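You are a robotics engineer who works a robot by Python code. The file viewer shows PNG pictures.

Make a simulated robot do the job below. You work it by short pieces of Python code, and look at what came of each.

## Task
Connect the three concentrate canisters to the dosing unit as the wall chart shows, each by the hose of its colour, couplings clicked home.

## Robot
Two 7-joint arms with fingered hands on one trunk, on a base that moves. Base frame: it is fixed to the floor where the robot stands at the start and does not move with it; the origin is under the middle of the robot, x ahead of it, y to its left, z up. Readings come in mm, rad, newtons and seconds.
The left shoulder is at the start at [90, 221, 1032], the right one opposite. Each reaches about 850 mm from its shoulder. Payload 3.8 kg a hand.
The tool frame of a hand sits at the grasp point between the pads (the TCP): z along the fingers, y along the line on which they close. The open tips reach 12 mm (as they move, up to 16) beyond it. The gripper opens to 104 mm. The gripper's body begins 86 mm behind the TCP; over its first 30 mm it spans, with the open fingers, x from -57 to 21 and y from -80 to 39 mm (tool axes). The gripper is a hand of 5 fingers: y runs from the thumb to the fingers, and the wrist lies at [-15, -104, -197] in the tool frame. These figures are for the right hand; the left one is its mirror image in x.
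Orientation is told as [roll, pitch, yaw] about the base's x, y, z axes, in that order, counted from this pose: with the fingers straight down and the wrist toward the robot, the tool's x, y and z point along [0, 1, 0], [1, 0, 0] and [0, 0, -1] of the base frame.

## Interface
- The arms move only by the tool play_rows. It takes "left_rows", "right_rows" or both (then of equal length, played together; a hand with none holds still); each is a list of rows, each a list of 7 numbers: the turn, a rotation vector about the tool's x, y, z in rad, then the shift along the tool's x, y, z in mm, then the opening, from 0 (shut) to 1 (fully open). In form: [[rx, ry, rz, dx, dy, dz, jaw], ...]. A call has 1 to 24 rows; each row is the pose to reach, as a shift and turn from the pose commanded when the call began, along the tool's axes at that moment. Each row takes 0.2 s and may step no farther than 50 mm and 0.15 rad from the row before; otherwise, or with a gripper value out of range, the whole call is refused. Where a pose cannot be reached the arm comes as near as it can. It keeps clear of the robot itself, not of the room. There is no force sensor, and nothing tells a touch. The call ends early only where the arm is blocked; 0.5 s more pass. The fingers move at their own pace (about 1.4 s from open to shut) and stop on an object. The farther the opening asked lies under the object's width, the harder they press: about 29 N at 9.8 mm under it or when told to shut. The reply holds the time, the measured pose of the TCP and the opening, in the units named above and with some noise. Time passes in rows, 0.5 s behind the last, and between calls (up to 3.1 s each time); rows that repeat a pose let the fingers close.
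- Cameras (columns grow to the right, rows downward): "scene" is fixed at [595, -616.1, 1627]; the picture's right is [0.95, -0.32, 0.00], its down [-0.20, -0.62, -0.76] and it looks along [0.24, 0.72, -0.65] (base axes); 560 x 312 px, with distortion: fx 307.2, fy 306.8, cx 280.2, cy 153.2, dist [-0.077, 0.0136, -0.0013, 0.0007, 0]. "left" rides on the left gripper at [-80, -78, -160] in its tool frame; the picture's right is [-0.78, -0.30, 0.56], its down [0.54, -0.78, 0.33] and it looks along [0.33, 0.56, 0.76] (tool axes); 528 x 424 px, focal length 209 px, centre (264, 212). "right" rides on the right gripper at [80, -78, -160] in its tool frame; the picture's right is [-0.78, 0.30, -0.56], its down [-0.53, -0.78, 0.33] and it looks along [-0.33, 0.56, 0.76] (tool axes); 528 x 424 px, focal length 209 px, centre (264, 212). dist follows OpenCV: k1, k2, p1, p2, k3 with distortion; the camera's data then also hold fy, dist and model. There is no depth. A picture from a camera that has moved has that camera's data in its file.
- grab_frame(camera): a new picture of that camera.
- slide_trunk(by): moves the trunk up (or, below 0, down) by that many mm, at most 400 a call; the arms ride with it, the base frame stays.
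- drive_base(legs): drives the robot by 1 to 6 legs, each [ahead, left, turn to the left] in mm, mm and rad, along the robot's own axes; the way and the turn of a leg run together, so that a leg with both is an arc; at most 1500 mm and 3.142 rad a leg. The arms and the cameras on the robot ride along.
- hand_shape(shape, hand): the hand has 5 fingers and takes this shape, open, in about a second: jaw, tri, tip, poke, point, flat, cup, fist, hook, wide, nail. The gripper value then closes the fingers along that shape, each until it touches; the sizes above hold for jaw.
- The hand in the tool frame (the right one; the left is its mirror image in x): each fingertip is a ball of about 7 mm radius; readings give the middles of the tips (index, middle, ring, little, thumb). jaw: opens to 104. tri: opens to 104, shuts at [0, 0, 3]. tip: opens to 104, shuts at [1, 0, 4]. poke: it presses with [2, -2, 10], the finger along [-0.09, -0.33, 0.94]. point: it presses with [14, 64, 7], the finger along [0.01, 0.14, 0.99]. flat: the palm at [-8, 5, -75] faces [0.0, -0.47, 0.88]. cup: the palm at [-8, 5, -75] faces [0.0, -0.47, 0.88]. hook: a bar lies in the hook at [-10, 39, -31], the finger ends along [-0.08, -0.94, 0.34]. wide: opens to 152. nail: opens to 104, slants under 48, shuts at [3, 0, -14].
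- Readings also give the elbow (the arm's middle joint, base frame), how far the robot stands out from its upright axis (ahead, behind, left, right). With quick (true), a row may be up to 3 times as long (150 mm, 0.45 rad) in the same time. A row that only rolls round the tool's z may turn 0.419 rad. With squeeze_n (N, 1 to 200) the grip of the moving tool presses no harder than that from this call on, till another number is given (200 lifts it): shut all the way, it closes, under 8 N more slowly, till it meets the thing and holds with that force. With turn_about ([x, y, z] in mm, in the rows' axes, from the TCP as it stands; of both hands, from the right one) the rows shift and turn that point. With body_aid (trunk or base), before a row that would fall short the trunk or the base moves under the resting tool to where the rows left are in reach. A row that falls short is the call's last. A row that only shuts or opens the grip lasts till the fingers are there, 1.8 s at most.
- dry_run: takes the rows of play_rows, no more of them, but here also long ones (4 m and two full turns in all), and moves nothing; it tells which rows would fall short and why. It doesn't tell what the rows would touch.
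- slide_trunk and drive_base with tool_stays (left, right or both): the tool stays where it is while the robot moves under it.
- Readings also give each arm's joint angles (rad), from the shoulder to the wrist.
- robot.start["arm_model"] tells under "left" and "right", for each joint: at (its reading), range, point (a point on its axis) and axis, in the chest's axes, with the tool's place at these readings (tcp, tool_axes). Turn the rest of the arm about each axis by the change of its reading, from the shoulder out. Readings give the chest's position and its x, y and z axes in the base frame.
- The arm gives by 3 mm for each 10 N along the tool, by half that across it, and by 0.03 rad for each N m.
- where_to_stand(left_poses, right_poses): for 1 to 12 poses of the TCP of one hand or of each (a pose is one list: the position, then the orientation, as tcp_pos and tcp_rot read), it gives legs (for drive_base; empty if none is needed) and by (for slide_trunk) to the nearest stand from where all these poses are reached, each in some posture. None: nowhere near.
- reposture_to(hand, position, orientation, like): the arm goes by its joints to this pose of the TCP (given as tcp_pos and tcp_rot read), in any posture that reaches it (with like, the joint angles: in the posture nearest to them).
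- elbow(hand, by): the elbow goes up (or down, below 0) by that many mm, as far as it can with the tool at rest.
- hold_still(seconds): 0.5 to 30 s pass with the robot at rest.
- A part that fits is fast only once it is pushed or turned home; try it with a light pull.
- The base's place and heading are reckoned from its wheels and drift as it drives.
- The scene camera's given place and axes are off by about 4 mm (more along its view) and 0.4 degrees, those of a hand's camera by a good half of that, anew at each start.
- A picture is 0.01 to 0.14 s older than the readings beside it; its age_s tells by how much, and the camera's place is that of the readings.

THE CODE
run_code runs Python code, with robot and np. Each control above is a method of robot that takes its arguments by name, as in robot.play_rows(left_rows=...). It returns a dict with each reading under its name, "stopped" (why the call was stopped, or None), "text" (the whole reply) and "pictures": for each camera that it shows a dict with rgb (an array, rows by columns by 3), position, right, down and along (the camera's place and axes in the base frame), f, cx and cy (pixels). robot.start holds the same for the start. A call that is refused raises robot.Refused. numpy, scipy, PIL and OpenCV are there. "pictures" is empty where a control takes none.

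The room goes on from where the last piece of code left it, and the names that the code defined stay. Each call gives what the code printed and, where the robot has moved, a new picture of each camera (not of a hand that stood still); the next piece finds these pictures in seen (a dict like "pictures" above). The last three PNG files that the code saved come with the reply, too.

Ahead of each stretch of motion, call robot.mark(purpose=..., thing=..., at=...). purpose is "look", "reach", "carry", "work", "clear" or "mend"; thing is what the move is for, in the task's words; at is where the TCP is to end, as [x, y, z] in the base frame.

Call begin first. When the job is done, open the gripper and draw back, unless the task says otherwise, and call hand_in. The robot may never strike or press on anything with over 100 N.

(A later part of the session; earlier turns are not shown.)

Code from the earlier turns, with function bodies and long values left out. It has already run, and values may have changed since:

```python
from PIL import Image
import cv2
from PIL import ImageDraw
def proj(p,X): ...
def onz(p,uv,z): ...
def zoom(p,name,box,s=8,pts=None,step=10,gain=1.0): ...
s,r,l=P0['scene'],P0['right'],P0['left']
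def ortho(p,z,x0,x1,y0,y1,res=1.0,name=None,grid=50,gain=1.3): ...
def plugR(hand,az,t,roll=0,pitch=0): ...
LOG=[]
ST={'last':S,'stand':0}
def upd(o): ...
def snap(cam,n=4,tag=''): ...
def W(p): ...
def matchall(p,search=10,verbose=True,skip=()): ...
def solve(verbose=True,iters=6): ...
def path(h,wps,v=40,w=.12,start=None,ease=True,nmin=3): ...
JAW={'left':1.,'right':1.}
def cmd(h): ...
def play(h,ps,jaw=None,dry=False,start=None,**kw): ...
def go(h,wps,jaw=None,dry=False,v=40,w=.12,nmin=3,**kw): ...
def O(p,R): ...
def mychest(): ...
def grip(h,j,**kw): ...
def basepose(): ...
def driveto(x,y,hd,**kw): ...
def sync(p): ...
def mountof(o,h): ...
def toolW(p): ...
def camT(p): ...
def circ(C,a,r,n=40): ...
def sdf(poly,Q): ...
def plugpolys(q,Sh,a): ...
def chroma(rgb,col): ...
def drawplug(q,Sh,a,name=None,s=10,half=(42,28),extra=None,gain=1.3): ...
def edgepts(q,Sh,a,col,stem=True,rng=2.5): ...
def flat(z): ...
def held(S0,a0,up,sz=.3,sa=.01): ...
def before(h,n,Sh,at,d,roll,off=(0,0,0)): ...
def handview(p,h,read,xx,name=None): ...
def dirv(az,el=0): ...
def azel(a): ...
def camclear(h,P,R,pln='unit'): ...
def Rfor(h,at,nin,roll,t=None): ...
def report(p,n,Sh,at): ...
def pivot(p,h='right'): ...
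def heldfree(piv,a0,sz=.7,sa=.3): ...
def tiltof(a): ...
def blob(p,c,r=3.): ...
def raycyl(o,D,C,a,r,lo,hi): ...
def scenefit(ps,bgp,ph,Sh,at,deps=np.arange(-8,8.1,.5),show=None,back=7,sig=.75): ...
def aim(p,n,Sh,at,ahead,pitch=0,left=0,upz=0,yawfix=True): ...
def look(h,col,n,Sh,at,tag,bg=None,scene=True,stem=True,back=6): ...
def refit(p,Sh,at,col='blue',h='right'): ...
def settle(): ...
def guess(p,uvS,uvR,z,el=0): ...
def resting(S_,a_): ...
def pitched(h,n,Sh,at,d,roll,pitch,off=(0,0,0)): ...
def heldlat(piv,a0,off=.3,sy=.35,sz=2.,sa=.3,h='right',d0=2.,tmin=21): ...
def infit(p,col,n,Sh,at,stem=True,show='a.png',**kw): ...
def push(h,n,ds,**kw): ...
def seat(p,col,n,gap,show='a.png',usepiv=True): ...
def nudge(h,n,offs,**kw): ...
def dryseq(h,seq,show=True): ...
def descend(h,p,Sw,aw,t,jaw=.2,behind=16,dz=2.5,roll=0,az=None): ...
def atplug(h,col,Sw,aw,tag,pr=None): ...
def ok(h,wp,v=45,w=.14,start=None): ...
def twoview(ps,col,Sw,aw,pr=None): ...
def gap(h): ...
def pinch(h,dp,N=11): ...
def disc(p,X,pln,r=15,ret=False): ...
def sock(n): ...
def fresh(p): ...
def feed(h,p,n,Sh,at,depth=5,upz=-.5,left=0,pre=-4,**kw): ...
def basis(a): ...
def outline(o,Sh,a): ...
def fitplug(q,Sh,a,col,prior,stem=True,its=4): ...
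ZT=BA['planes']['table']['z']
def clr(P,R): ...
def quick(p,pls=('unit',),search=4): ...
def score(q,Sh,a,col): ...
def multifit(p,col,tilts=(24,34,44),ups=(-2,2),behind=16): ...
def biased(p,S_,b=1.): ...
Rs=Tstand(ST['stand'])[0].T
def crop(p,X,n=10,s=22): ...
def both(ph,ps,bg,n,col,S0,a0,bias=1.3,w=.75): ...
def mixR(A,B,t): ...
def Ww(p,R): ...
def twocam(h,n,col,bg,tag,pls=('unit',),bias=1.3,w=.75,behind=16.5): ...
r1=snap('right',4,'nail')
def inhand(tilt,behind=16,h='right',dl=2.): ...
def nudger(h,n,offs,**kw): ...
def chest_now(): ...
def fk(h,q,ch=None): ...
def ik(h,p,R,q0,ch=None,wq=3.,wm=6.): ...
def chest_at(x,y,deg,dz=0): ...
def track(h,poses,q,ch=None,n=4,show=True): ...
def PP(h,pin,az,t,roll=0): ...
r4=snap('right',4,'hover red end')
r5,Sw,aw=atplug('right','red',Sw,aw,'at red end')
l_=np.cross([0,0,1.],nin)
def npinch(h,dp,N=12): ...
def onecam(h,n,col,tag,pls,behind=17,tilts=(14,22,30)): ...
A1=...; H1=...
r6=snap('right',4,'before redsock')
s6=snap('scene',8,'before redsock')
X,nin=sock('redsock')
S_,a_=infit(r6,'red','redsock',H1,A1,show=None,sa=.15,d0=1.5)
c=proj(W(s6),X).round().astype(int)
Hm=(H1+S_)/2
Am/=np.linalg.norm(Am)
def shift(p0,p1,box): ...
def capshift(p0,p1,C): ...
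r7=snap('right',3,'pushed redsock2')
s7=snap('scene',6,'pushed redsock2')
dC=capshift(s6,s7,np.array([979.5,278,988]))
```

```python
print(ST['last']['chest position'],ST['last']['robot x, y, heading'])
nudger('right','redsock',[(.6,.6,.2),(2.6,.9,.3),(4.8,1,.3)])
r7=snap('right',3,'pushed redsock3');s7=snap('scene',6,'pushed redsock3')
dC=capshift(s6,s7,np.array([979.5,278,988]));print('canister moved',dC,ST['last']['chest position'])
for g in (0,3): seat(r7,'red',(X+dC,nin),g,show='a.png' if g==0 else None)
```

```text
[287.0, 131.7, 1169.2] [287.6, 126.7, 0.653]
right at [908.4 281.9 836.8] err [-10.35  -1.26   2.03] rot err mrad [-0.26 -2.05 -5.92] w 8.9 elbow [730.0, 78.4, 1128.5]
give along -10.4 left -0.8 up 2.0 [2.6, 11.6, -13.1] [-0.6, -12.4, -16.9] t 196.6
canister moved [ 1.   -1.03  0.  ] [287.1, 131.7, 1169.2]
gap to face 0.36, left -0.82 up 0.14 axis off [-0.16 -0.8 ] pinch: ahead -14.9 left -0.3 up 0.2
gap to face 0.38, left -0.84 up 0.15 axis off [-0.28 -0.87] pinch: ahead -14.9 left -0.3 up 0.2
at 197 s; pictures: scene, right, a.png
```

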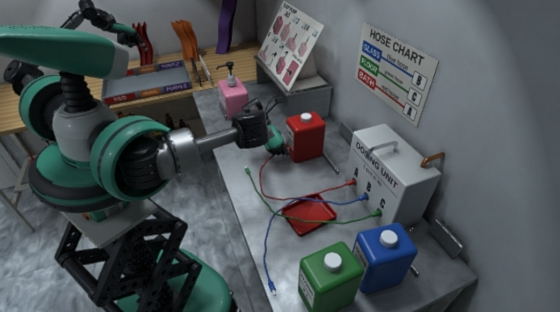

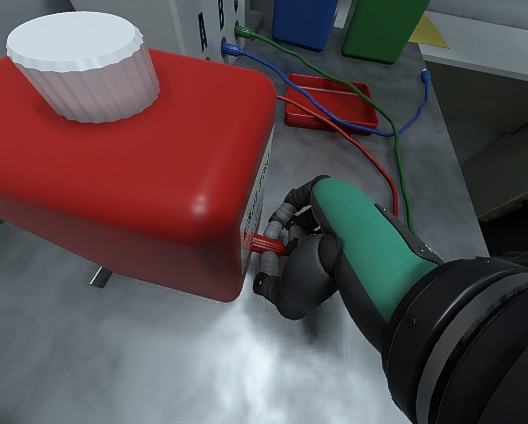

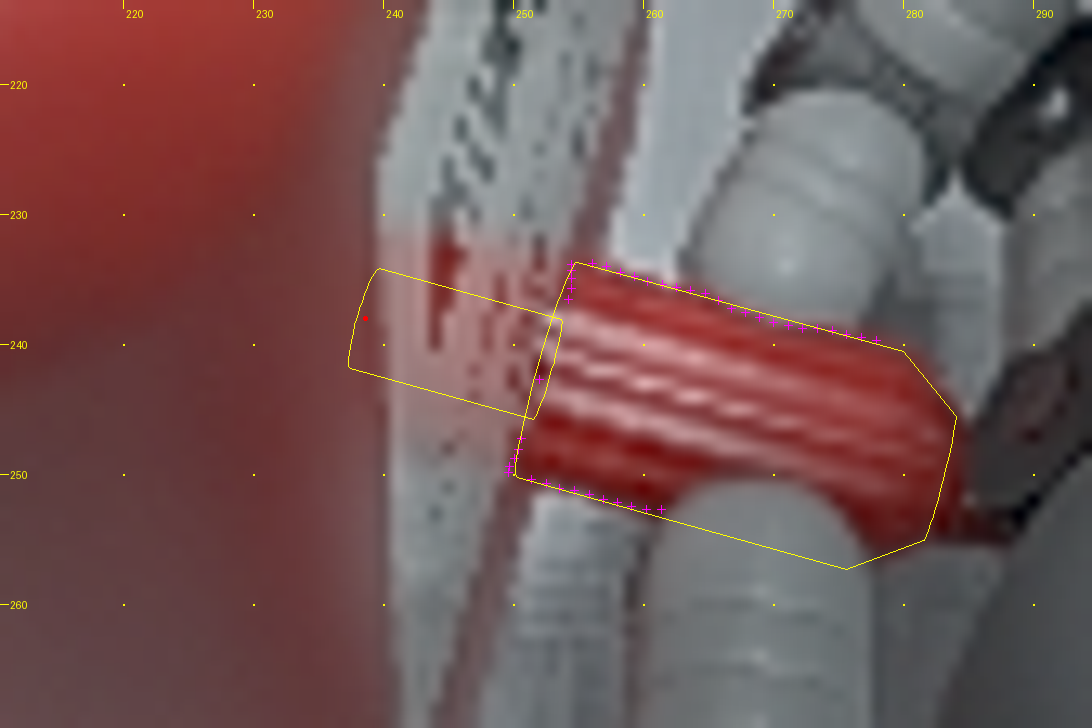

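```python
nudger('right','redsock',[(1.8,.2,0)])
r7=snap('right',2,'pushed redsock4');seat(r7,'red',(X+dC,nin),0,show='b.png')
robot.mark(purpose='work',thing='red hose coupling in the red canister (light pull)',at=[float(x) for x in cmd('right')[0]-15*Rs@nin])
nudger('right','redsock',[(-5,-.2,.4,0,.7),(-10,-.4,.9,0,1.4),(-14,-.5,1.3,0,2),(-16,-.5,1.4,0,2)],squeeze_n=20)
r8=snap('right',3,'pull redsock');s8=snap('scene',6,'pull redsock')
dC=capshift(s6,s8,np.array([979.5,278,988]));print('canister moved',dC,ST['last']['chest position']);seat(r8,'red',(X+dC,nin),0)
ortho(W(s8),806,620,1100,-350,750,res=1.0,name='c.png',grid=50)
```

```text
right at [908.4 282.  836.8] err [-12.14  -1.45   2.03] rot err mrad [-0.25 -0.05 -5.79] w 8.9 elbow [731.5, 79.6, 1129.2]
give along -12.2 left -0.9 up 2.0 [2.6, 11.6, -13.1] [-0.6, -12.4, -16.9] t 197.0
gap to face 0.32, left -0.82 up 0.14 axis off [-0.57 -1.59] pinch: ahead -14.8 left -0.3 up 0.2
right at [905.2 282.5 836.8] err [0.15 0.27 0.43] rot err mrad [ 4.17 -2.1  -6.31] w 8.6 elbow [733.6, 75.9, 1129.0]
give along 0.2 left 0.3 up 0.4 [5.0, 11.7, -13.8] [1.9, -12.2, -15.6] t 198.1
canister moved [ 0.97 -1.05  0.  ] [291.7, 132.4, 1169.3]
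gap to face -1.06, left -1.12 up 0.22 axis off [1.27 3.87] pinch: ahead -15.3 left -1.4 up 1.2
at 198 s; pictures: scene, right, left, b.png, a.png, c.png
```

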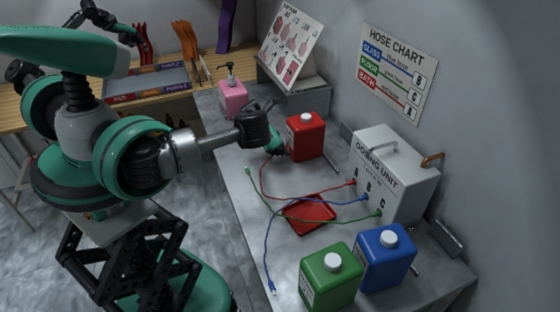

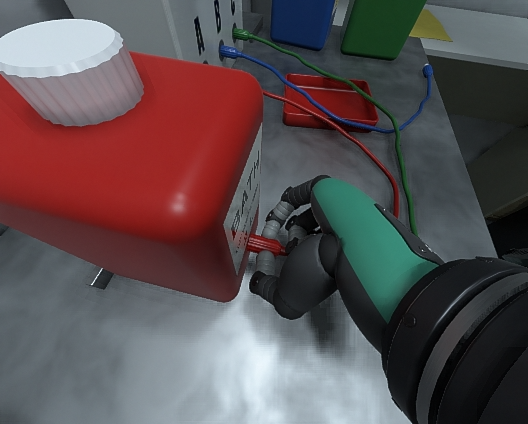

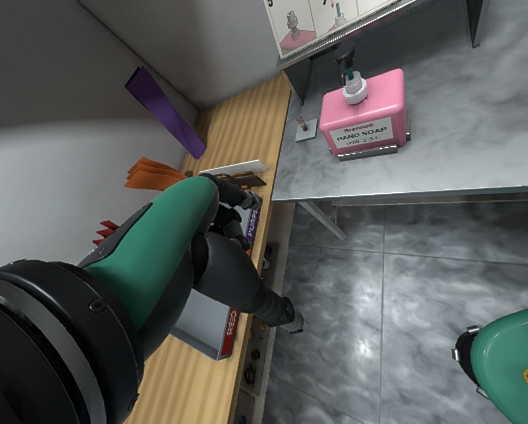

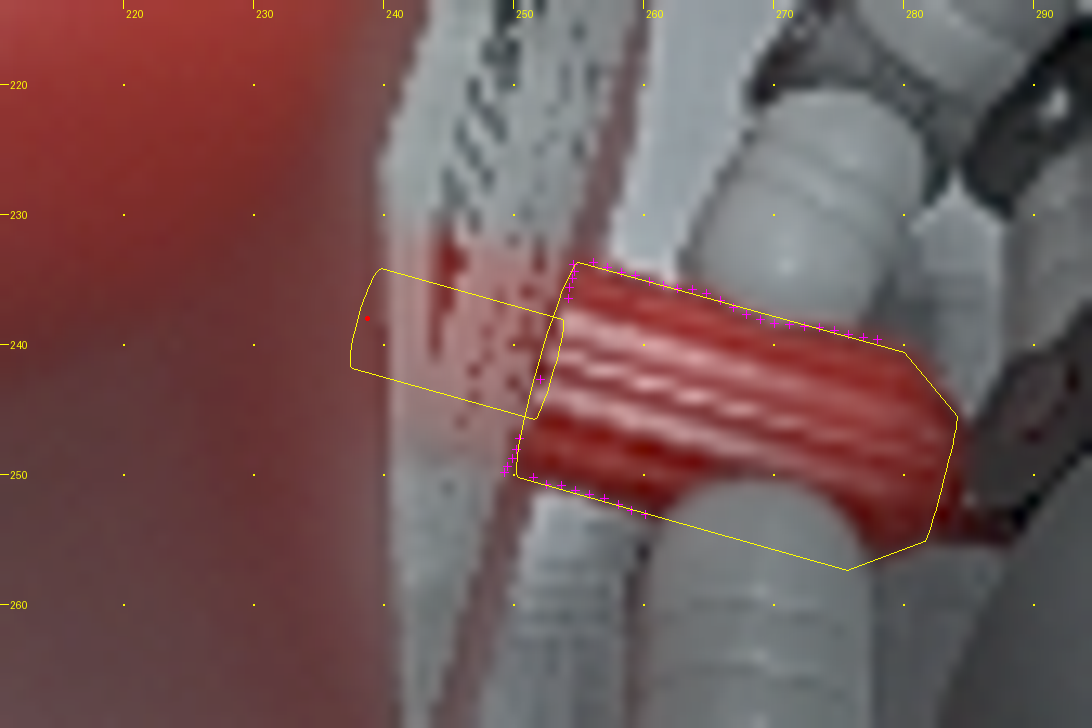

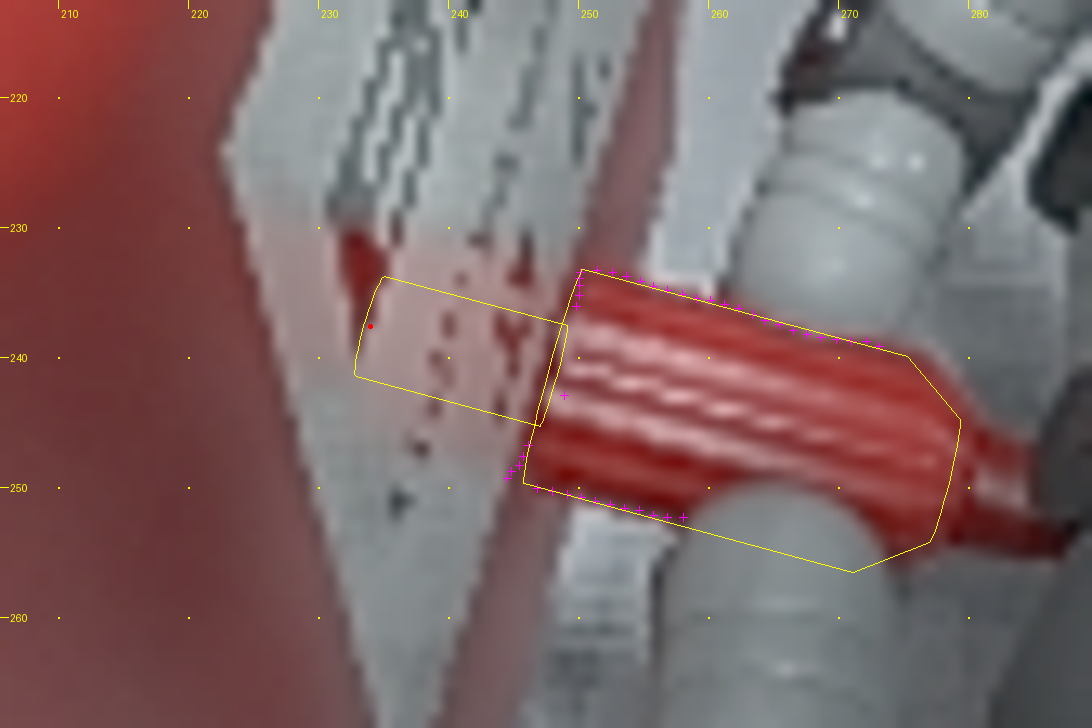

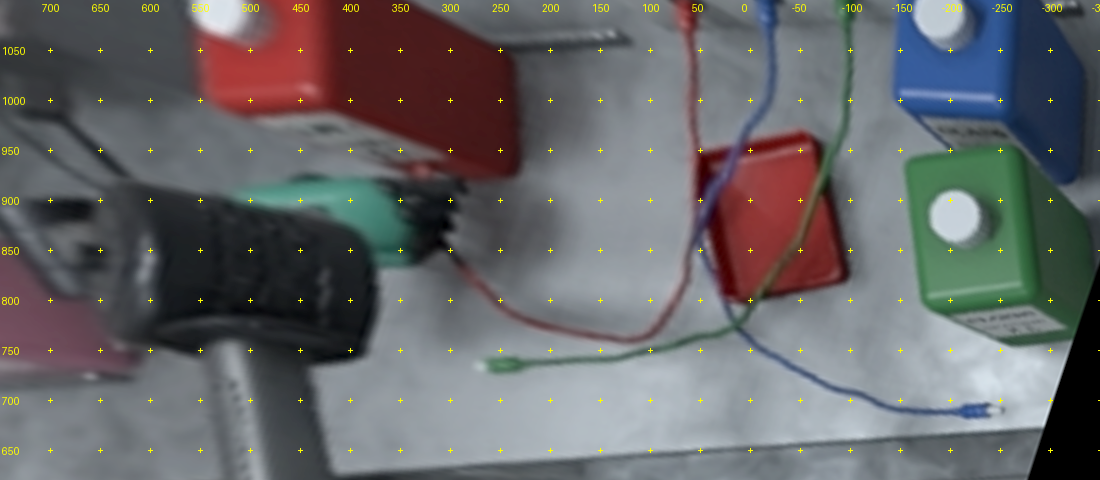

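```python
a=np.array(ortho(W(s8),821,730,1010,-160,120,res=.5,grid=20));b=np.array(ortho(W(s),821,730,1010,-160,120,res=.5,grid=20)) if 'cam' in s else a*0
c_=np.array(ortho(W(r8),821,730,1010,-160,120,res=.5,grid=20))
Image.fromarray(np.hstack([a,b,c_])).save('a.png')
q0=np.array(ST['last']['right_joint angles']);ql=np.array(ST['last']['left_joint angles'])
def TT(h,p,az,t=0,roll=0): return np.array(p,float),plugR(h,az,t,roll)
seqR=[PP('right',[860,250,910],2,28),TT('right',[850,-100,850],10),TT('right',[850,-100,812],13),TT('right',[820,-200,1040],3),TT('right',[820,-297,983],3),TT('right',[903,-134,993],3),TT('right',[800,-180,1050],-30,10),PP('right',[690,-225,809],-90,27),PP('right',[740,-230,930],-50,27),PP('right',[880,-291,850],3,27),PP('right',[915,-290,850],3,30)]
print('stand 2');out=track('right',seqR,q0,n=3)
```

```text
stand 2
[865. 249. 896.] q [ 1.98  0.44 -2.26  1.55 -1.66  1.72  0.23] err 0.0 margin 0.29 (j6) elbow [ 733.   63. 1224.] wrist [ 756.  350. 1063.]
[ 850. -100.  850.] q [ 1.12  1.67 -1.39  2.03 -2.1   1.72 -0.65] err 0.0 margin 0.22 (j6) elbow [ 640. -249. 1169.] wrist [ 817.    0. 1047.]
[ 850. -100.  812.] q [ 0.88  1.63 -1.26  2.   -2.16  1.61 -0.63] err 0.0 margin 0.34 (j6) elbow [ 648. -243. 1163.] wrist [ 812.   -2. 1009.]
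[ 820. -200. 1040.] q [ 0.84  2.27 -0.84  2.11 -1.66  1.7  -0.95] err 0.0 margin 0.30 (j2) elbow [ 526. -267. 1306.] wrist [ 800.  -96. 1237.]
[ 820. -297.  983.] q [ 1.32  2.24 -1.35  2.01 -1.99  1.66 -1.17] err 0.0 margin 0.31 (j2) elbow [ 493. -303. 1228.] wrist [ 800. -193. 1180.]
[ 903. -134.  993.] q [ 0.22  2.04 -0.37  1.83 -1.65  1.66 -0.83] err 0.0 margin 0.35 (j6) elbow [ 632. -220. 1290.] wrist [ 883.  -30. 1190.]
[ 800. -180. 1050.] q [ 0.57  2.33 -0.66  2.09 -1.37  1.76 -0.3 ] err 0.0 margin 0.24 (j2) elbow [ 546. -234. 1344.] wrist [ 810.  -65. 1242.]
[ 689. -230.  795.] q [ 0.27  1.88 -1.06  1.92 -1.36  1.39  0.85] err 0.0 margin 0.34 (j2) elbow [ 636. -243. 1229.] wrist [ 794. -127.  964.]
[ 742. -234.  916.] q [ 0.48  2.22 -1.03  2.27 -1.66  1.51  0.42] err 0.0 margin 0.24 (j4) elbow [ 577. -241. 1316.] wrist [ 756.  -88. 1085.]
[ 885. -292.  836.] q [ 0.26  2.1  -1.21  1.96 -2.43  0.81  0.01] err 0.0 margin 0.30 (j4) elbow [ 614. -234. 1289.] wrist [ 777. -193. 1005.]
[ 921. -291.  836.] q [ 0.26  2.03 -1.15  1.85 -2.43  0.82 -0.02] err 0.0 margin 0.43 (j5) elbow [ 622. -238. 1271.] wrist [ 804. -192. 1000.]
at 198 s; pictures: a.png
```

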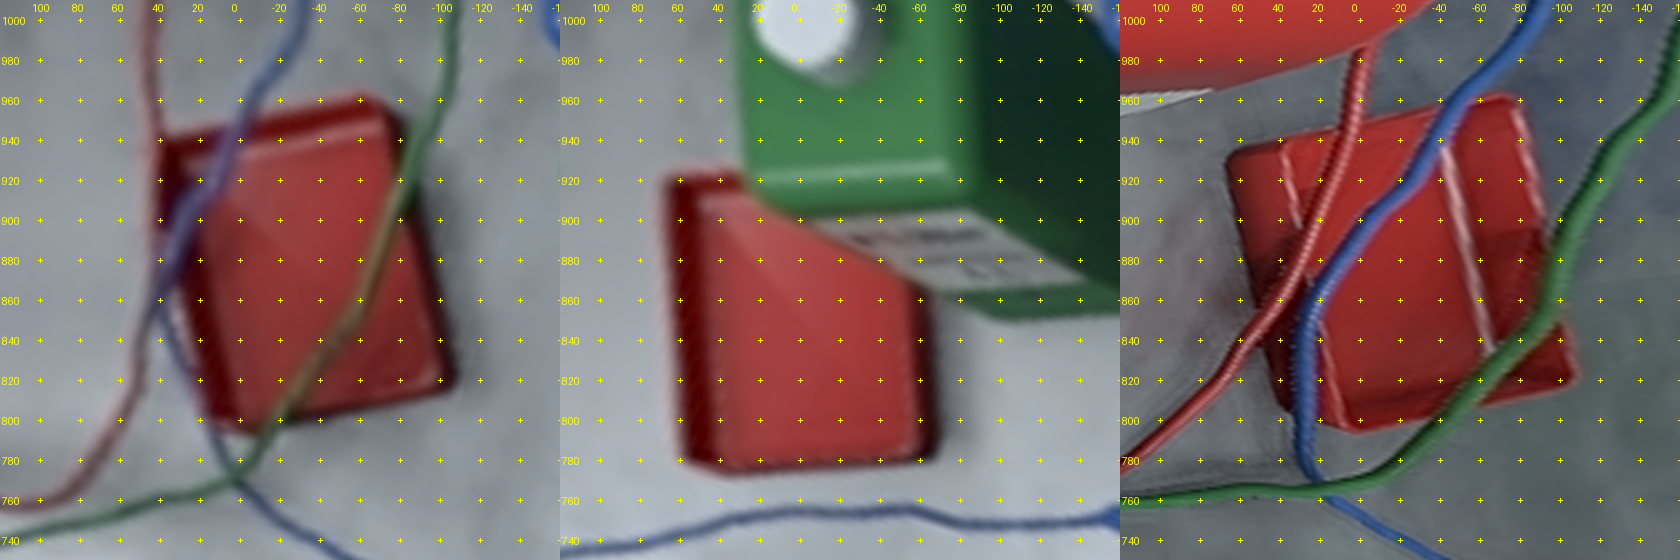

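```python
def greenseq(t=24,tm=12):
    return [PP('right',[812,-138,850],3,t+3),PP('right',[760,-135,880],-30,t),PP('right',[730,-90,900],-80,tm+6),PP('right',[725,-10,910],-130,tm),PP('right',[730,80,910],-180,tm),PP('right',[735,170,890],-225,tm+4),PP('right',[735,243,809],-270,t)]
for st in ((288,127,37.4),(300,20,15),(320,-40,0),(320,-100,-10)):
    ch=chest_at(*st);print(st)
    q=ik('right',*PP('right',[812,-138,850],3,27),np.array([1.,1.5,-1.5,1.9,-2.2,1.4,-.2]),ch)[0]
    out=track('right',greenseq(),q,ch,n=4)
```

```text
(288, 127, 37.4)
[ 817. -139.  836.] q [ 0.82  1.89 -1.42  2.34 -2.51  1.47  0.02] err 0.0 margin 0.17 (j4) elbow [ 602. -269. 1216.] wrist [ 709.  -40. 1005.]
[ 763. -138.  866.] q [ 0.32  1.9  -0.8   2.32 -1.9   1.66  0.43] err 0.0 margin 0.17 (j4) elbow [ 634. -241. 1241.] wrist [ 734.   -0. 1040.]
[730. -93. 885.] q [ 0.07  1.9  -0.43  2.04 -1.18  1.64  0.89] err 0.0 margin 0.27 (j4) elbow [ 653. -223. 1245.] wrist [ 819.   -1. 1068.]
[724. -10. 895.] q [ 0.23  1.94 -0.59  1.98 -0.7   1.29  1.35] err 0.0 margin 0.40 (j6) elbow [ 638. -231. 1257.] wrist [ 839.  -35. 1085.]
[729.  81. 895.] q [ 0.25  2.07 -0.67  2.19 -0.46  0.6   1.93] err 0.0 margin 0.32 (j4) elbow [ 624. -225. 1291.] wrist [ 785.  -24. 1085.]
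[734. 172. 875.] q [-0.23  2.22 -0.26  2.4   0.1  -0.24  2.2 ] err 0.0 margin 0.11 (j4) elbow [ 669. -156. 1315.] wrist [ 709.   50. 1061.]
[736. 247. 795.] q [-1.15  2.34  0.52  2.28  0.27 -1.13  2.85] err 0.1 margin 0.00 (j1) elbow [ 747.  -49. 1202.] wrist [632. 153. 969.]
(300, 20, 15)
[ 817. -139.  836.] q [ 1.83  0.83 -2.23  2.05 -2.21  1.68  0.14] err 0.0 margin 0.32 (j6) elbow [ 660. -317. 1177.] wrist [ 709.  -40. 1005.]
[ 763. -138.  866.] q [ 1.99  0.65 -2.29  1.95 -1.59  1.75  0.57] err 0.0 margin 0.26 (j6) elbow [ 675. -271. 1217.] wrist [ 734.   -0. 1040.]
[730. -93. 885.] q [ 1.98  0.61 -2.23  1.65 -0.97  1.68  1.02] err 0.0 margin 0.27 (j6) elbow [ 679. -258. 1219.] wrist [ 819.   -1. 1068.]
[724. -10. 895.] q [ 1.97  0.71 -2.17  1.63 -0.66  1.29  1.59] err 0.0 margin 0.36 (j3) elbow [ 670. -286. 1213.] wrist [ 839.  -35. 1085.]
[729.  81. 895.] q [ 2.03  0.74 -2.22  1.85 -0.79  0.63  2.47] err 0.0 margin 0.35 (j3) elbow [ 663. -296. 1225.] wrist [ 785.  -24. 1085.]
[734. 172. 875.] q [ 2.01  0.51 -2.22  1.95  1.   -0.46  1.41] err 9.3 margin 0.00 (j3) elbow [ 682. -232. 1230.] wrist [ 709.   50. 1061.]
[736. 247. 795.] q [ 1.53  0.22 -1.98  1.72  0.5  -1.13  2.35] err 0.0 margin 0.45 (j3) elbow [ 686. -142. 1106.] wrist [631. 153. 969.]
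(320, -40, 0)
[ 817. -139.  836.] q [ 1.8   0.27 -2.15  1.78 -2.05  1.66  0.13] err 0.0 margin 0.35 (j6) elbow [ 654. -314. 1178.] wrist [ 709.  -40. 1005.]
[ 763. -138.  866.] q [ 1.97  0.08 -2.24  1.64 -1.39  1.68  0.5 ] err 0.0 margin 0.33 (j6) elbow [ 652. -258. 1228.] wrist [ 734.   -0. 1040.]
[730. -93. 885.] q [ 1.95  0.02 -2.23  1.29 -0.77  1.69  0.92] err 0.0 margin 0.30 (j6) elbow [ 653. -241. 1220.] wrist [ 819.   -1. 1068.]
[724. -10. 895.] q [ 1.93  0.13 -2.17  1.3  -0.46  1.31  1.51] err 0.0 margin 0.36 (j3) elbow [ 654. -272. 1218.] wrist [ 839.  -35. 1085.]
[729.  81. 895.] q [ 2.03  0.14 -2.22  1.54 -0.4   0.6   2.27] err 0.0 margin 0.35 (j3) elbow [ 647. -277. 1245.] wrist [ 785.  -24. 1085.]
[734. 172. 875.] q [ 2.02 -0.06 -2.19  1.61  1.33 -0.34  1.27] err 0.1 margin 0.14 (j3) elbow [ 646. -218. 1242.] wrist [ 709.   50. 1061.]
[736. 247. 795.] q [ 1.06 -0.2  -1.57  1.31  0.26 -1.18  1.82] err 0.0 margin 0.20 (j2) elbow [ 592. -172.  999.] wrist [631. 153. 969.]
(320, -100, -10)
[ 817. -139.  836.] q [ 1.7  -0.1  -2.05  1.46 -2.04  1.68  0.01] err 0.0 margin 0.31 (j2) elbow [ 620. -320. 1153.] wrist [ 709.  -40. 1005.]
[ 763. -138.  866.] q [ 1.84 -0.28 -2.12  1.27 -1.43  1.79  0.37] err 0.1 margin 0.12 (j2) elbow [ 614. -268. 1190.] wrist [ 734.   -1. 1040.]
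[730. -93. 885.] q [ 1.74 -0.4  -2.09  0.78 -0.9   1.91  0.85] err 0.2 margin 0.00 (j2) elbow [ 606. -233. 1163.] wrist [ 819.   -1. 1069.]
[724. -10. 895.] q [ 1.53 -0.25 -1.58  0.81 -1.06  1.65  1.66] err 0.2 margin 0.00 (j2) elbow [ 612. -271. 1119.] wrist [ 839.  -35. 1085.]
[729.  81. 895.] q [ 1.5  -0.13 -1.58  1.15 -1.25  1.03  2.6 ] err 0.0 margin 0.18 (j2) elbow [ 615. -305. 1110.] wrist [ 785.  -24. 1085.]
[734. 172. 875.] q [ 2.02 -0.4  -2.28  1.28 -0.31  0.15  3.  ] err 35.6 margin 0.00 (j2) elbow [ 599. -235. 1229.] wrist [ 726.    8. 1046.]
[736. 247. 795.] q [ 0.94 -0.4  -1.57  1.12  0.16 -0.96  1.7 ] err 40.3 margin 0.00 (j2) elbow [ 536. -217.  988.] wrist [624.  99. 957.]
at 198 s; pictures: none, as the robot has not moved
```

```python
ims=[]
for p in (r8,r4,r5,r1):
    im=ortho(W(p),ZT,990,1100,100,440,res=.5,grid=20,gain=1.5);d=ImageDraw.Draw(im)
    Cc=X+dC+65*nin;cs=[Cc+sx_*65*nin+sy_*50*l_ for sx_,sy_ in((-1,-1),(1,-1),(1,1),(-1,1))]
    d.line([((440-c_[1])/.5,(1100-c_[0])/.5) for c_ in cs],fill=(0,255,255));ims.append(np.array(im))
Image.fromarray(np.vstack(ims)).save('a.png')
```

```text
at 198 s; pictures: a.png
```

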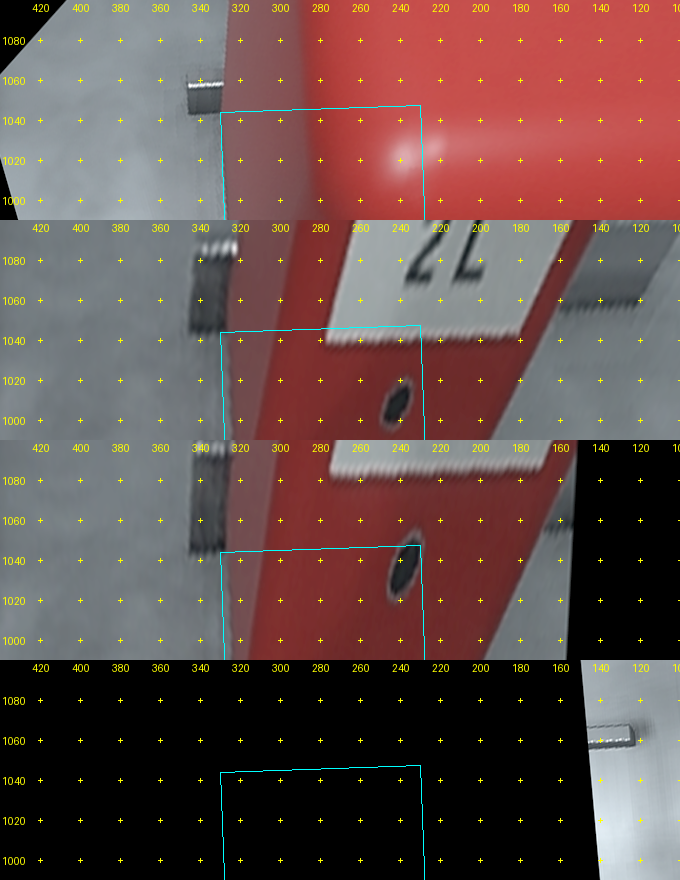

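```python
sync(r8);P,R=toolW(r8)
Pw=np.array([840.,-104.5,812.]);Rw=plugR('right',13,0,0)
wpw=[(P+[-9,0,24],R),PP('right',[868,225,925],3,26),(np.array([850.,40,915]),plugR('right',8,12,0)),(Pw+[0,0,62],Rw)]
wps=[O(*w) for w in wpw];assert ok('right',wps)
robot.mark(purpose='clear',thing='red hose coupling in the red canister',at=[float(x) for x in wps[0][0]])
grip('right',.25)
robot.mark(purpose='mend',thing='tray',at=[float(x) for x in wps[-1][0]])
go('right',wps,v=45,w=.14)
o=upd(robot.hand_shape(shape='wide',hand='right'));JAW['right']=1.
r9=snap('right',3,'over tray');matchall(r9,5,skip=('red',));solve(False,iters=3);s9=snap('scene',4,'over tray');print(o['right_fingertips'])
Image.fromarray(np.hstack([np.array(ortho(W(p),821,730,1010,-160,120,res=.5,grid=20)) for p in (s9,r9)])).save('a.png')
```

```text
12 every row is in reach
right w 25.8 tips [[2.6, 19.2, -12.9], [-9.3, -3.4, -48.4], [-25.0, -6.5, -57.0], [-36.2, -7.6, -63.3], [2.5, -21.3, -14.1]] err [-3.11  1.97  0.68] t 199.6
right at [841.6 -96.1 873.1] err [-1.9   0.82 -0.9 ] rot err mrad [-2.45 -2.65  3.82] w 25.6 elbow [618.3, -262.2, 1136.7]
151 right over tray {}
[[6.1, 80.9, -14.3], [-12.7, 80.3, -11.9], [-28.1, 73.2, -11.5], [-47.2, 70.1, -29.6], [-1.6, -81.8, -14.6]]
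at 204 s; pictures: scene, right, a.png
```

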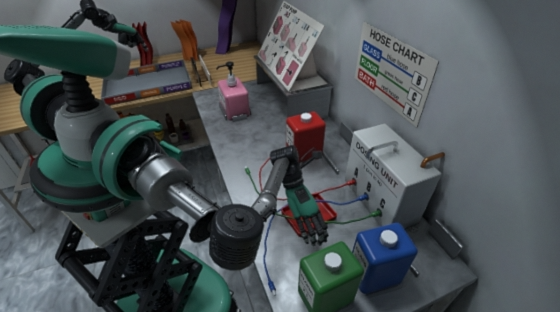

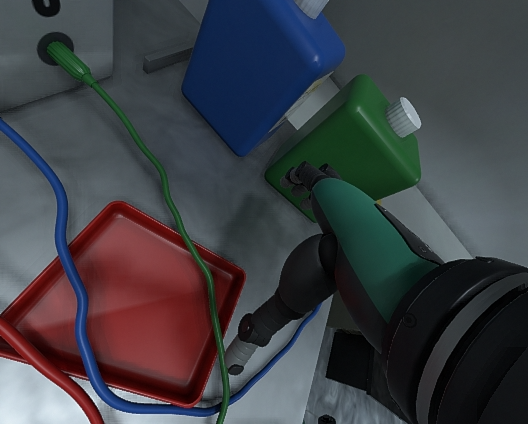

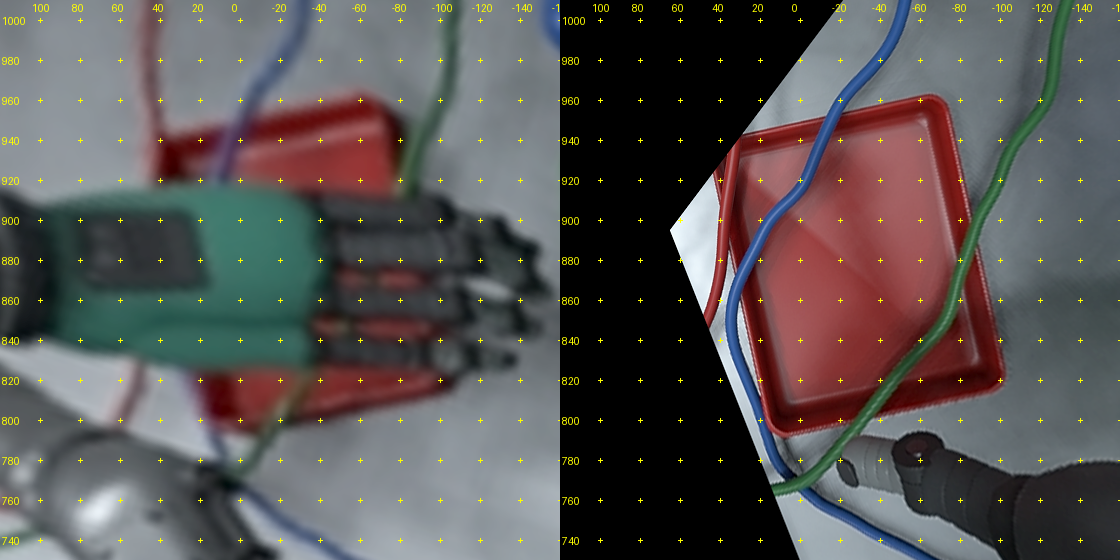

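```python
sync(r9);Pw=np.array([838.5,-99.5,817.]);Rw=plugR('right',12.5,0,0);Pe=np.array([802.5,-62.,817.]);Re=plugR('right',2.5,0,0)
robot.mark(purpose='mend',thing='tray',at=[float(x) for x in O(Pe,Re)[0]])
ps=path('right',[O(Pw+[0,0,30],Rw),O(Pw,Rw)],7.5,.1,start=cmd('right'));n=len(ps);print(n)
play('right',ps,jaw=[.8,.62,.46,.3,.2]+[.14]*(n-5));print(ST['last']['right_fingertips'])
grip('right',0,squeeze_n=9)
go('right',[O(Pe,Re)],v=12,w=.06)
r10=snap('right',3,'tray back');s10=snap('scene',4,'tray back')
Image.fromarray(np.hstack([np.array(ortho(W(p),822,730,1010,-160,120,res=.5,grid=20)) for p in (s10,r10,s)])).save('a.png')
```

```text
10
right at [841.8 -89.7 818.7] err [-0.17  2.23  1.7 ] rot err mrad [10.34 -4.8   2.52] w 25.5 elbow [641.1, -246.9, 1143.6]
[[5.9, 15.2, 4.2], [-10.4, 16.0, 4.0], [-27.5, 13.6, 0.9], [-42.4, 15.0, -11.6], [-0.4, -25.6, 2.7]]
right w 7.7 tips [[5.7, 7.6, 4.6], [-11.0, 9.7, 3.6], [-26.8, 8.8, -1.0], [-42.3, 4.7, -12.4], [-1.4, -11.2, 1.9]] err [ 0.73  0.23 -0.1 ] t 211.3
right at [811.3 -55.6 815.8] err [ 5.6  -0.92 -1.2 ] rot err mrad [-2.71 -6.14 -4.91] w 7.7 elbow [668.0, -224.5, 1154.9]
at 214 s; pictures: scene, right, a.png
```

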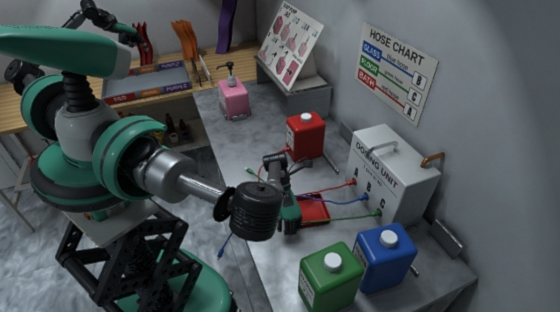

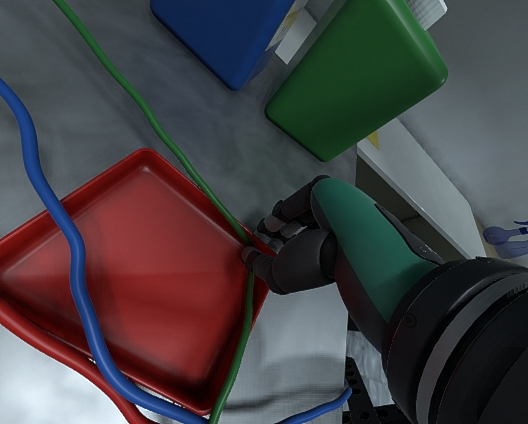

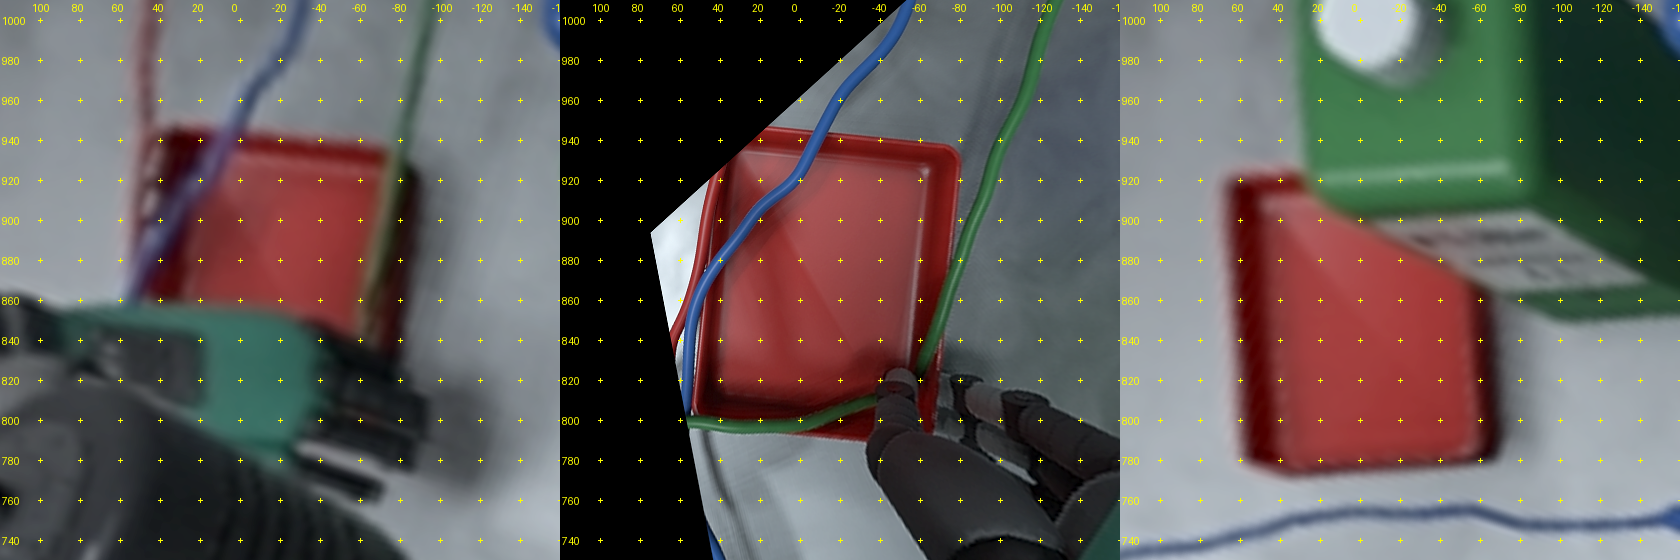

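```python
s10=snap('scene',8,'tray back');r10=snap('right',4,'tray back')
zoom(s10,'a.png',(190,140,400,300),s=5,step=20,gain=1.3)
zoom(r10,'b.png',(160,200,400,424),s=4,step=20,gain=1.5)
print(toolW(r10)[0])
```

```text
[807.43 -62.19 816.25]
at 215 s; pictures: a.png, b.png
```

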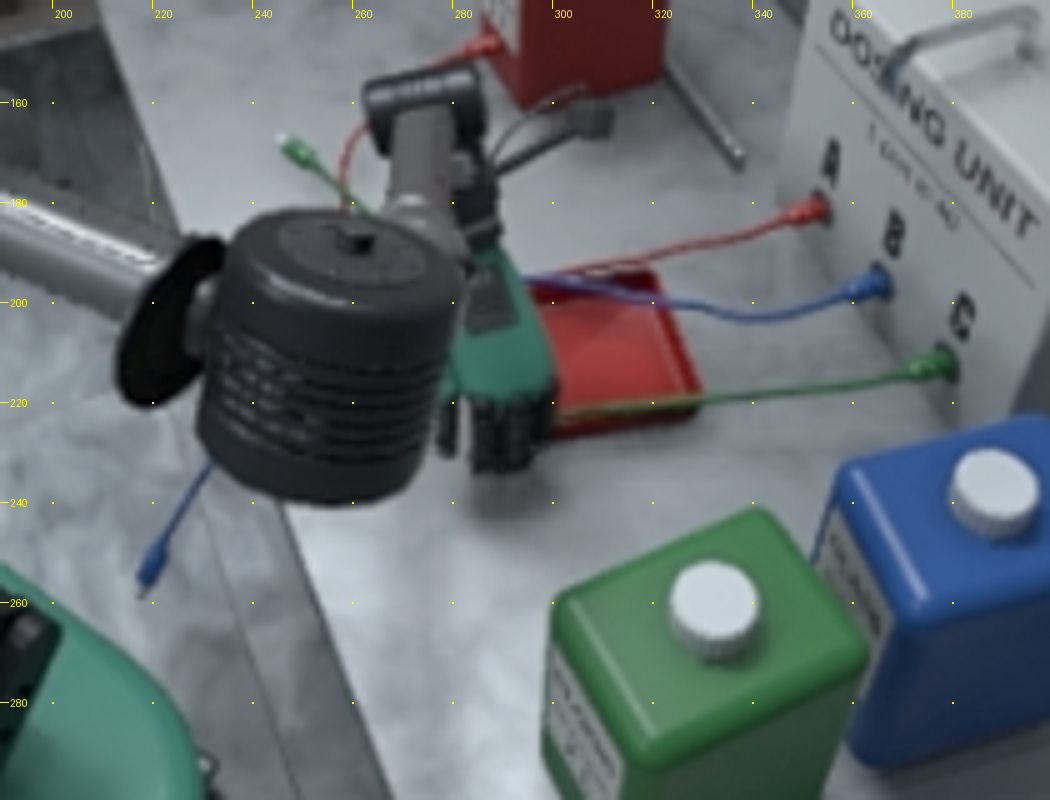

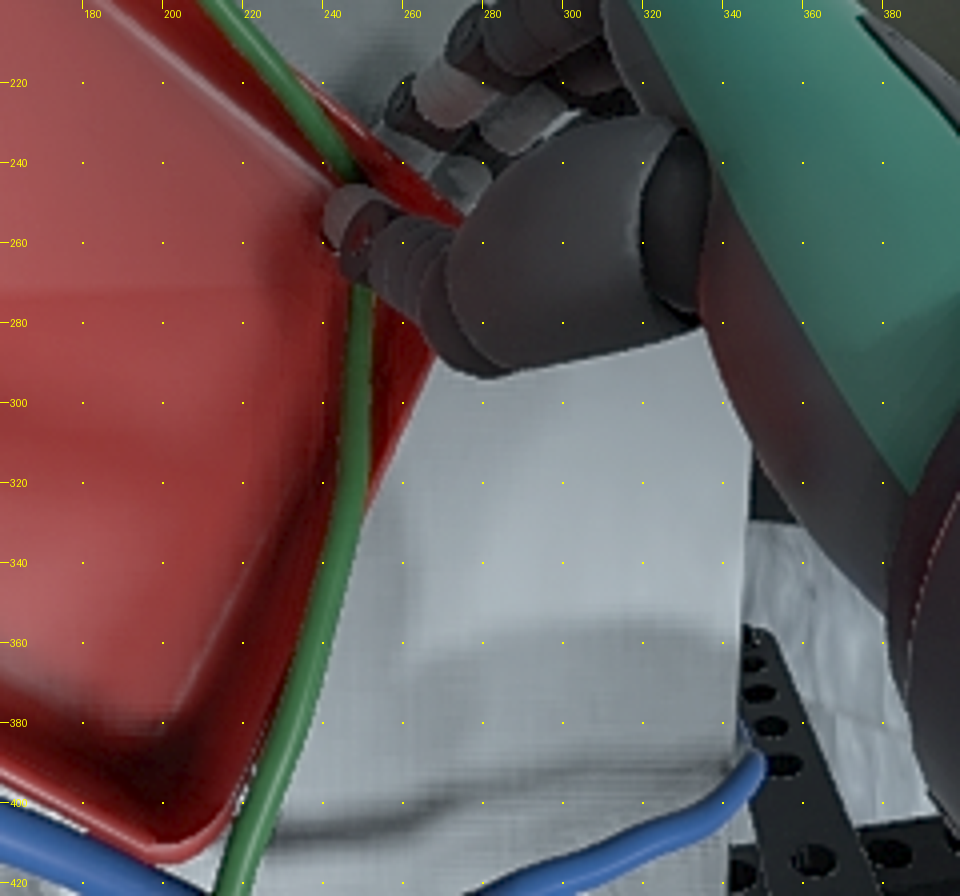

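```python
robot.mark(purpose='clear',thing='tray',at=[float(x) for x in cmd('right')[0]+[6,0,60]])
p_,R_=cmd('right');play('right',[(p_+[5.5,0,0],R_)]*2+[(p_+[6,0,2],R_),(p_+[6,0,9],R_),(p_+[7,-2,25],R_),(p_+[9,-6,50],R_),(p_+[11,-12,70],R_)],jaw=[.1,.22,.3,.3,.3,.34,.4],squeeze_n=200)
r11=snap('right',4,'tray left');s11=snap('scene',6,'tray left');matchall(r11,5,skip=('red',));solve(False,iters=3)
zoom(s11,'a.png',(190,140,400,300),s=5,step=20,gain=1.3)
ims=[]
for n_,col in(('C','green'),):
    Xc,nc=sock(n_);c=proj(W(r11),Xc).round().astype(int);print(c)
zoom(r11,'b.png',(0,0,528,424),s=2,step=50,gain=1.4)
for p in LOG:
    if 'can' in p['tag'] or 'cap' in p['tag']: print(p['i'],p['cam'],p['tag'],p['stand'],p['read']['right_tcp_pos'],p['read']['right_tcp_rot'],p['read']['right_gripper_width'])
```

```text
right at [815.6 -65.  885.6] err [-1.1   1.68 -1.4 ] rot err mrad [2.94 1.15 1.08] w 58.9 elbow [642.4, -244.4, 1149.5]
157 right tray left {}
[-3 31]
9 right can 1 [924.4, -128.8, 937.3] [0.212, 0.005, -1.518] 134.6
10 scene can 1 [924.4, -128.8, 937.3] [0.212, 0.005, -1.518] 134.6
14 right cap 1 [924.4, -128.9, 984.8] [0.087, -0.004, -1.51] 30.8
15 scene cap 1 [924.4, -128.9, 984.8] [0.087, -0.004, -1.51] 30.8
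16 right cap 1 [923.9, -131.0, 982.3] [0.088, -0.014, -1.512] 41.4
17 right caplift 1 [921.0, -130.7, 996.7] [0.089, -0.006, -1.512] 22.2
18 scene caplift 1 [921.0, -130.7, 996.7] [0.089, -0.006, -1.512] 22.2
19 right cap 1 [921.2, -126.3, 983.2] [-0.005, -0.002, -1.511] 28.3
20 right caplift 1 [923.4, -128.6, 986.6] [-0.009, 0.0, -1.513] 23.6
21 scene caplift 1 [923.4, -128.6, 986.6] [-0.009, 0.0, -1.513] 23.6
24 right left can 1 [796.9, -258.1, 1062.8] [0.211, -0.001, -1.308] 60.7
at 218 s; pictures: scene, right, a.png, b.png
```

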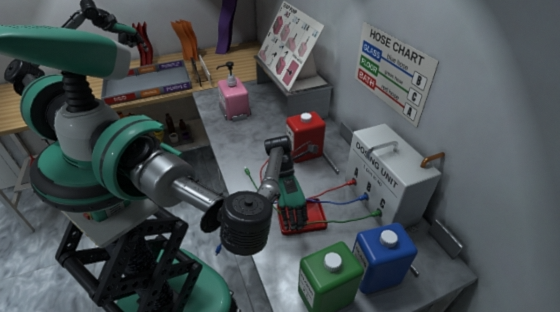

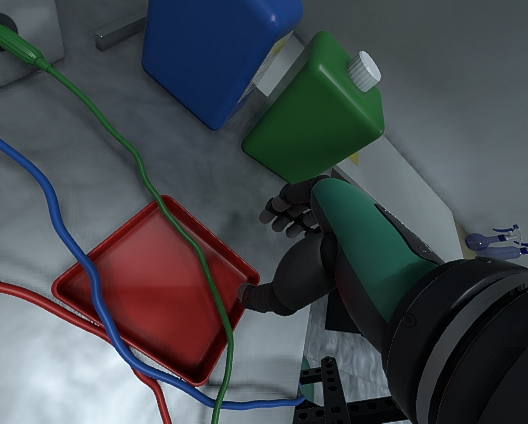

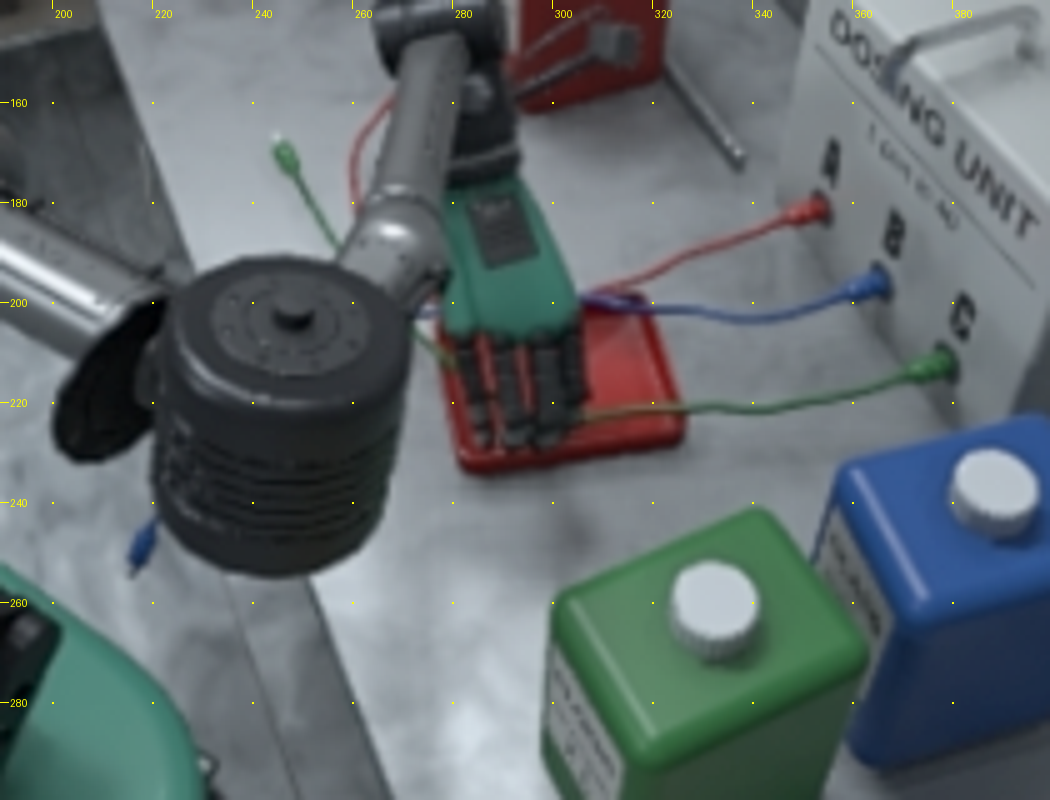

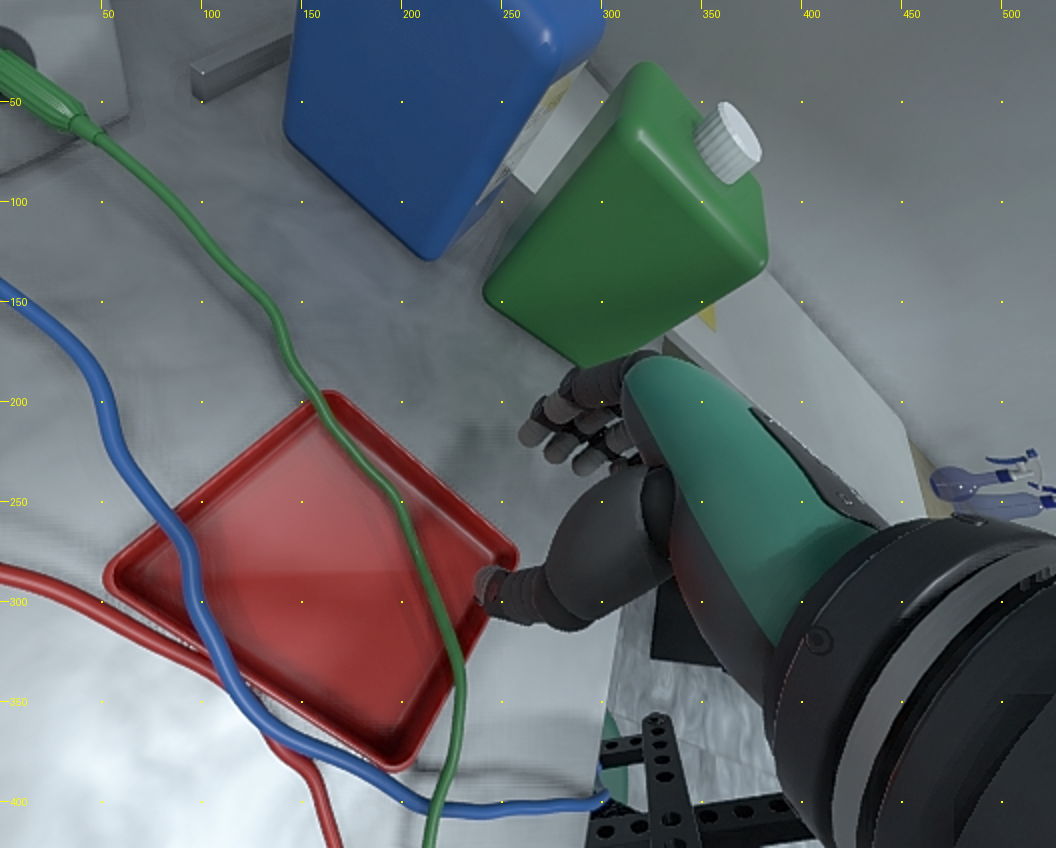

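```python
Image.fromarray(np.hstack([np.array(ortho(W(p),822,700,1060,-160,120,res=.5,grid=20)) for p in (s11,r11)])).save('a.png')
zoom(s11,'b.png',(315,245,350,280),s=16,step=5);zoom(r11,'c.png',(340,42,390,100),s=12,step=5)
for uv in((162,197.5),(261,277),(198,387),(50,287)): print(onz(W(r11),uv,822))
```

```text
[913.36 -92.13 822.  ]
[768.25 -74.92 822.  ]
[789.89  40.84 822.  ]
[932.09  16.27 822.  ]
at 218 s; pictures: a.png, b.png, c.png
```

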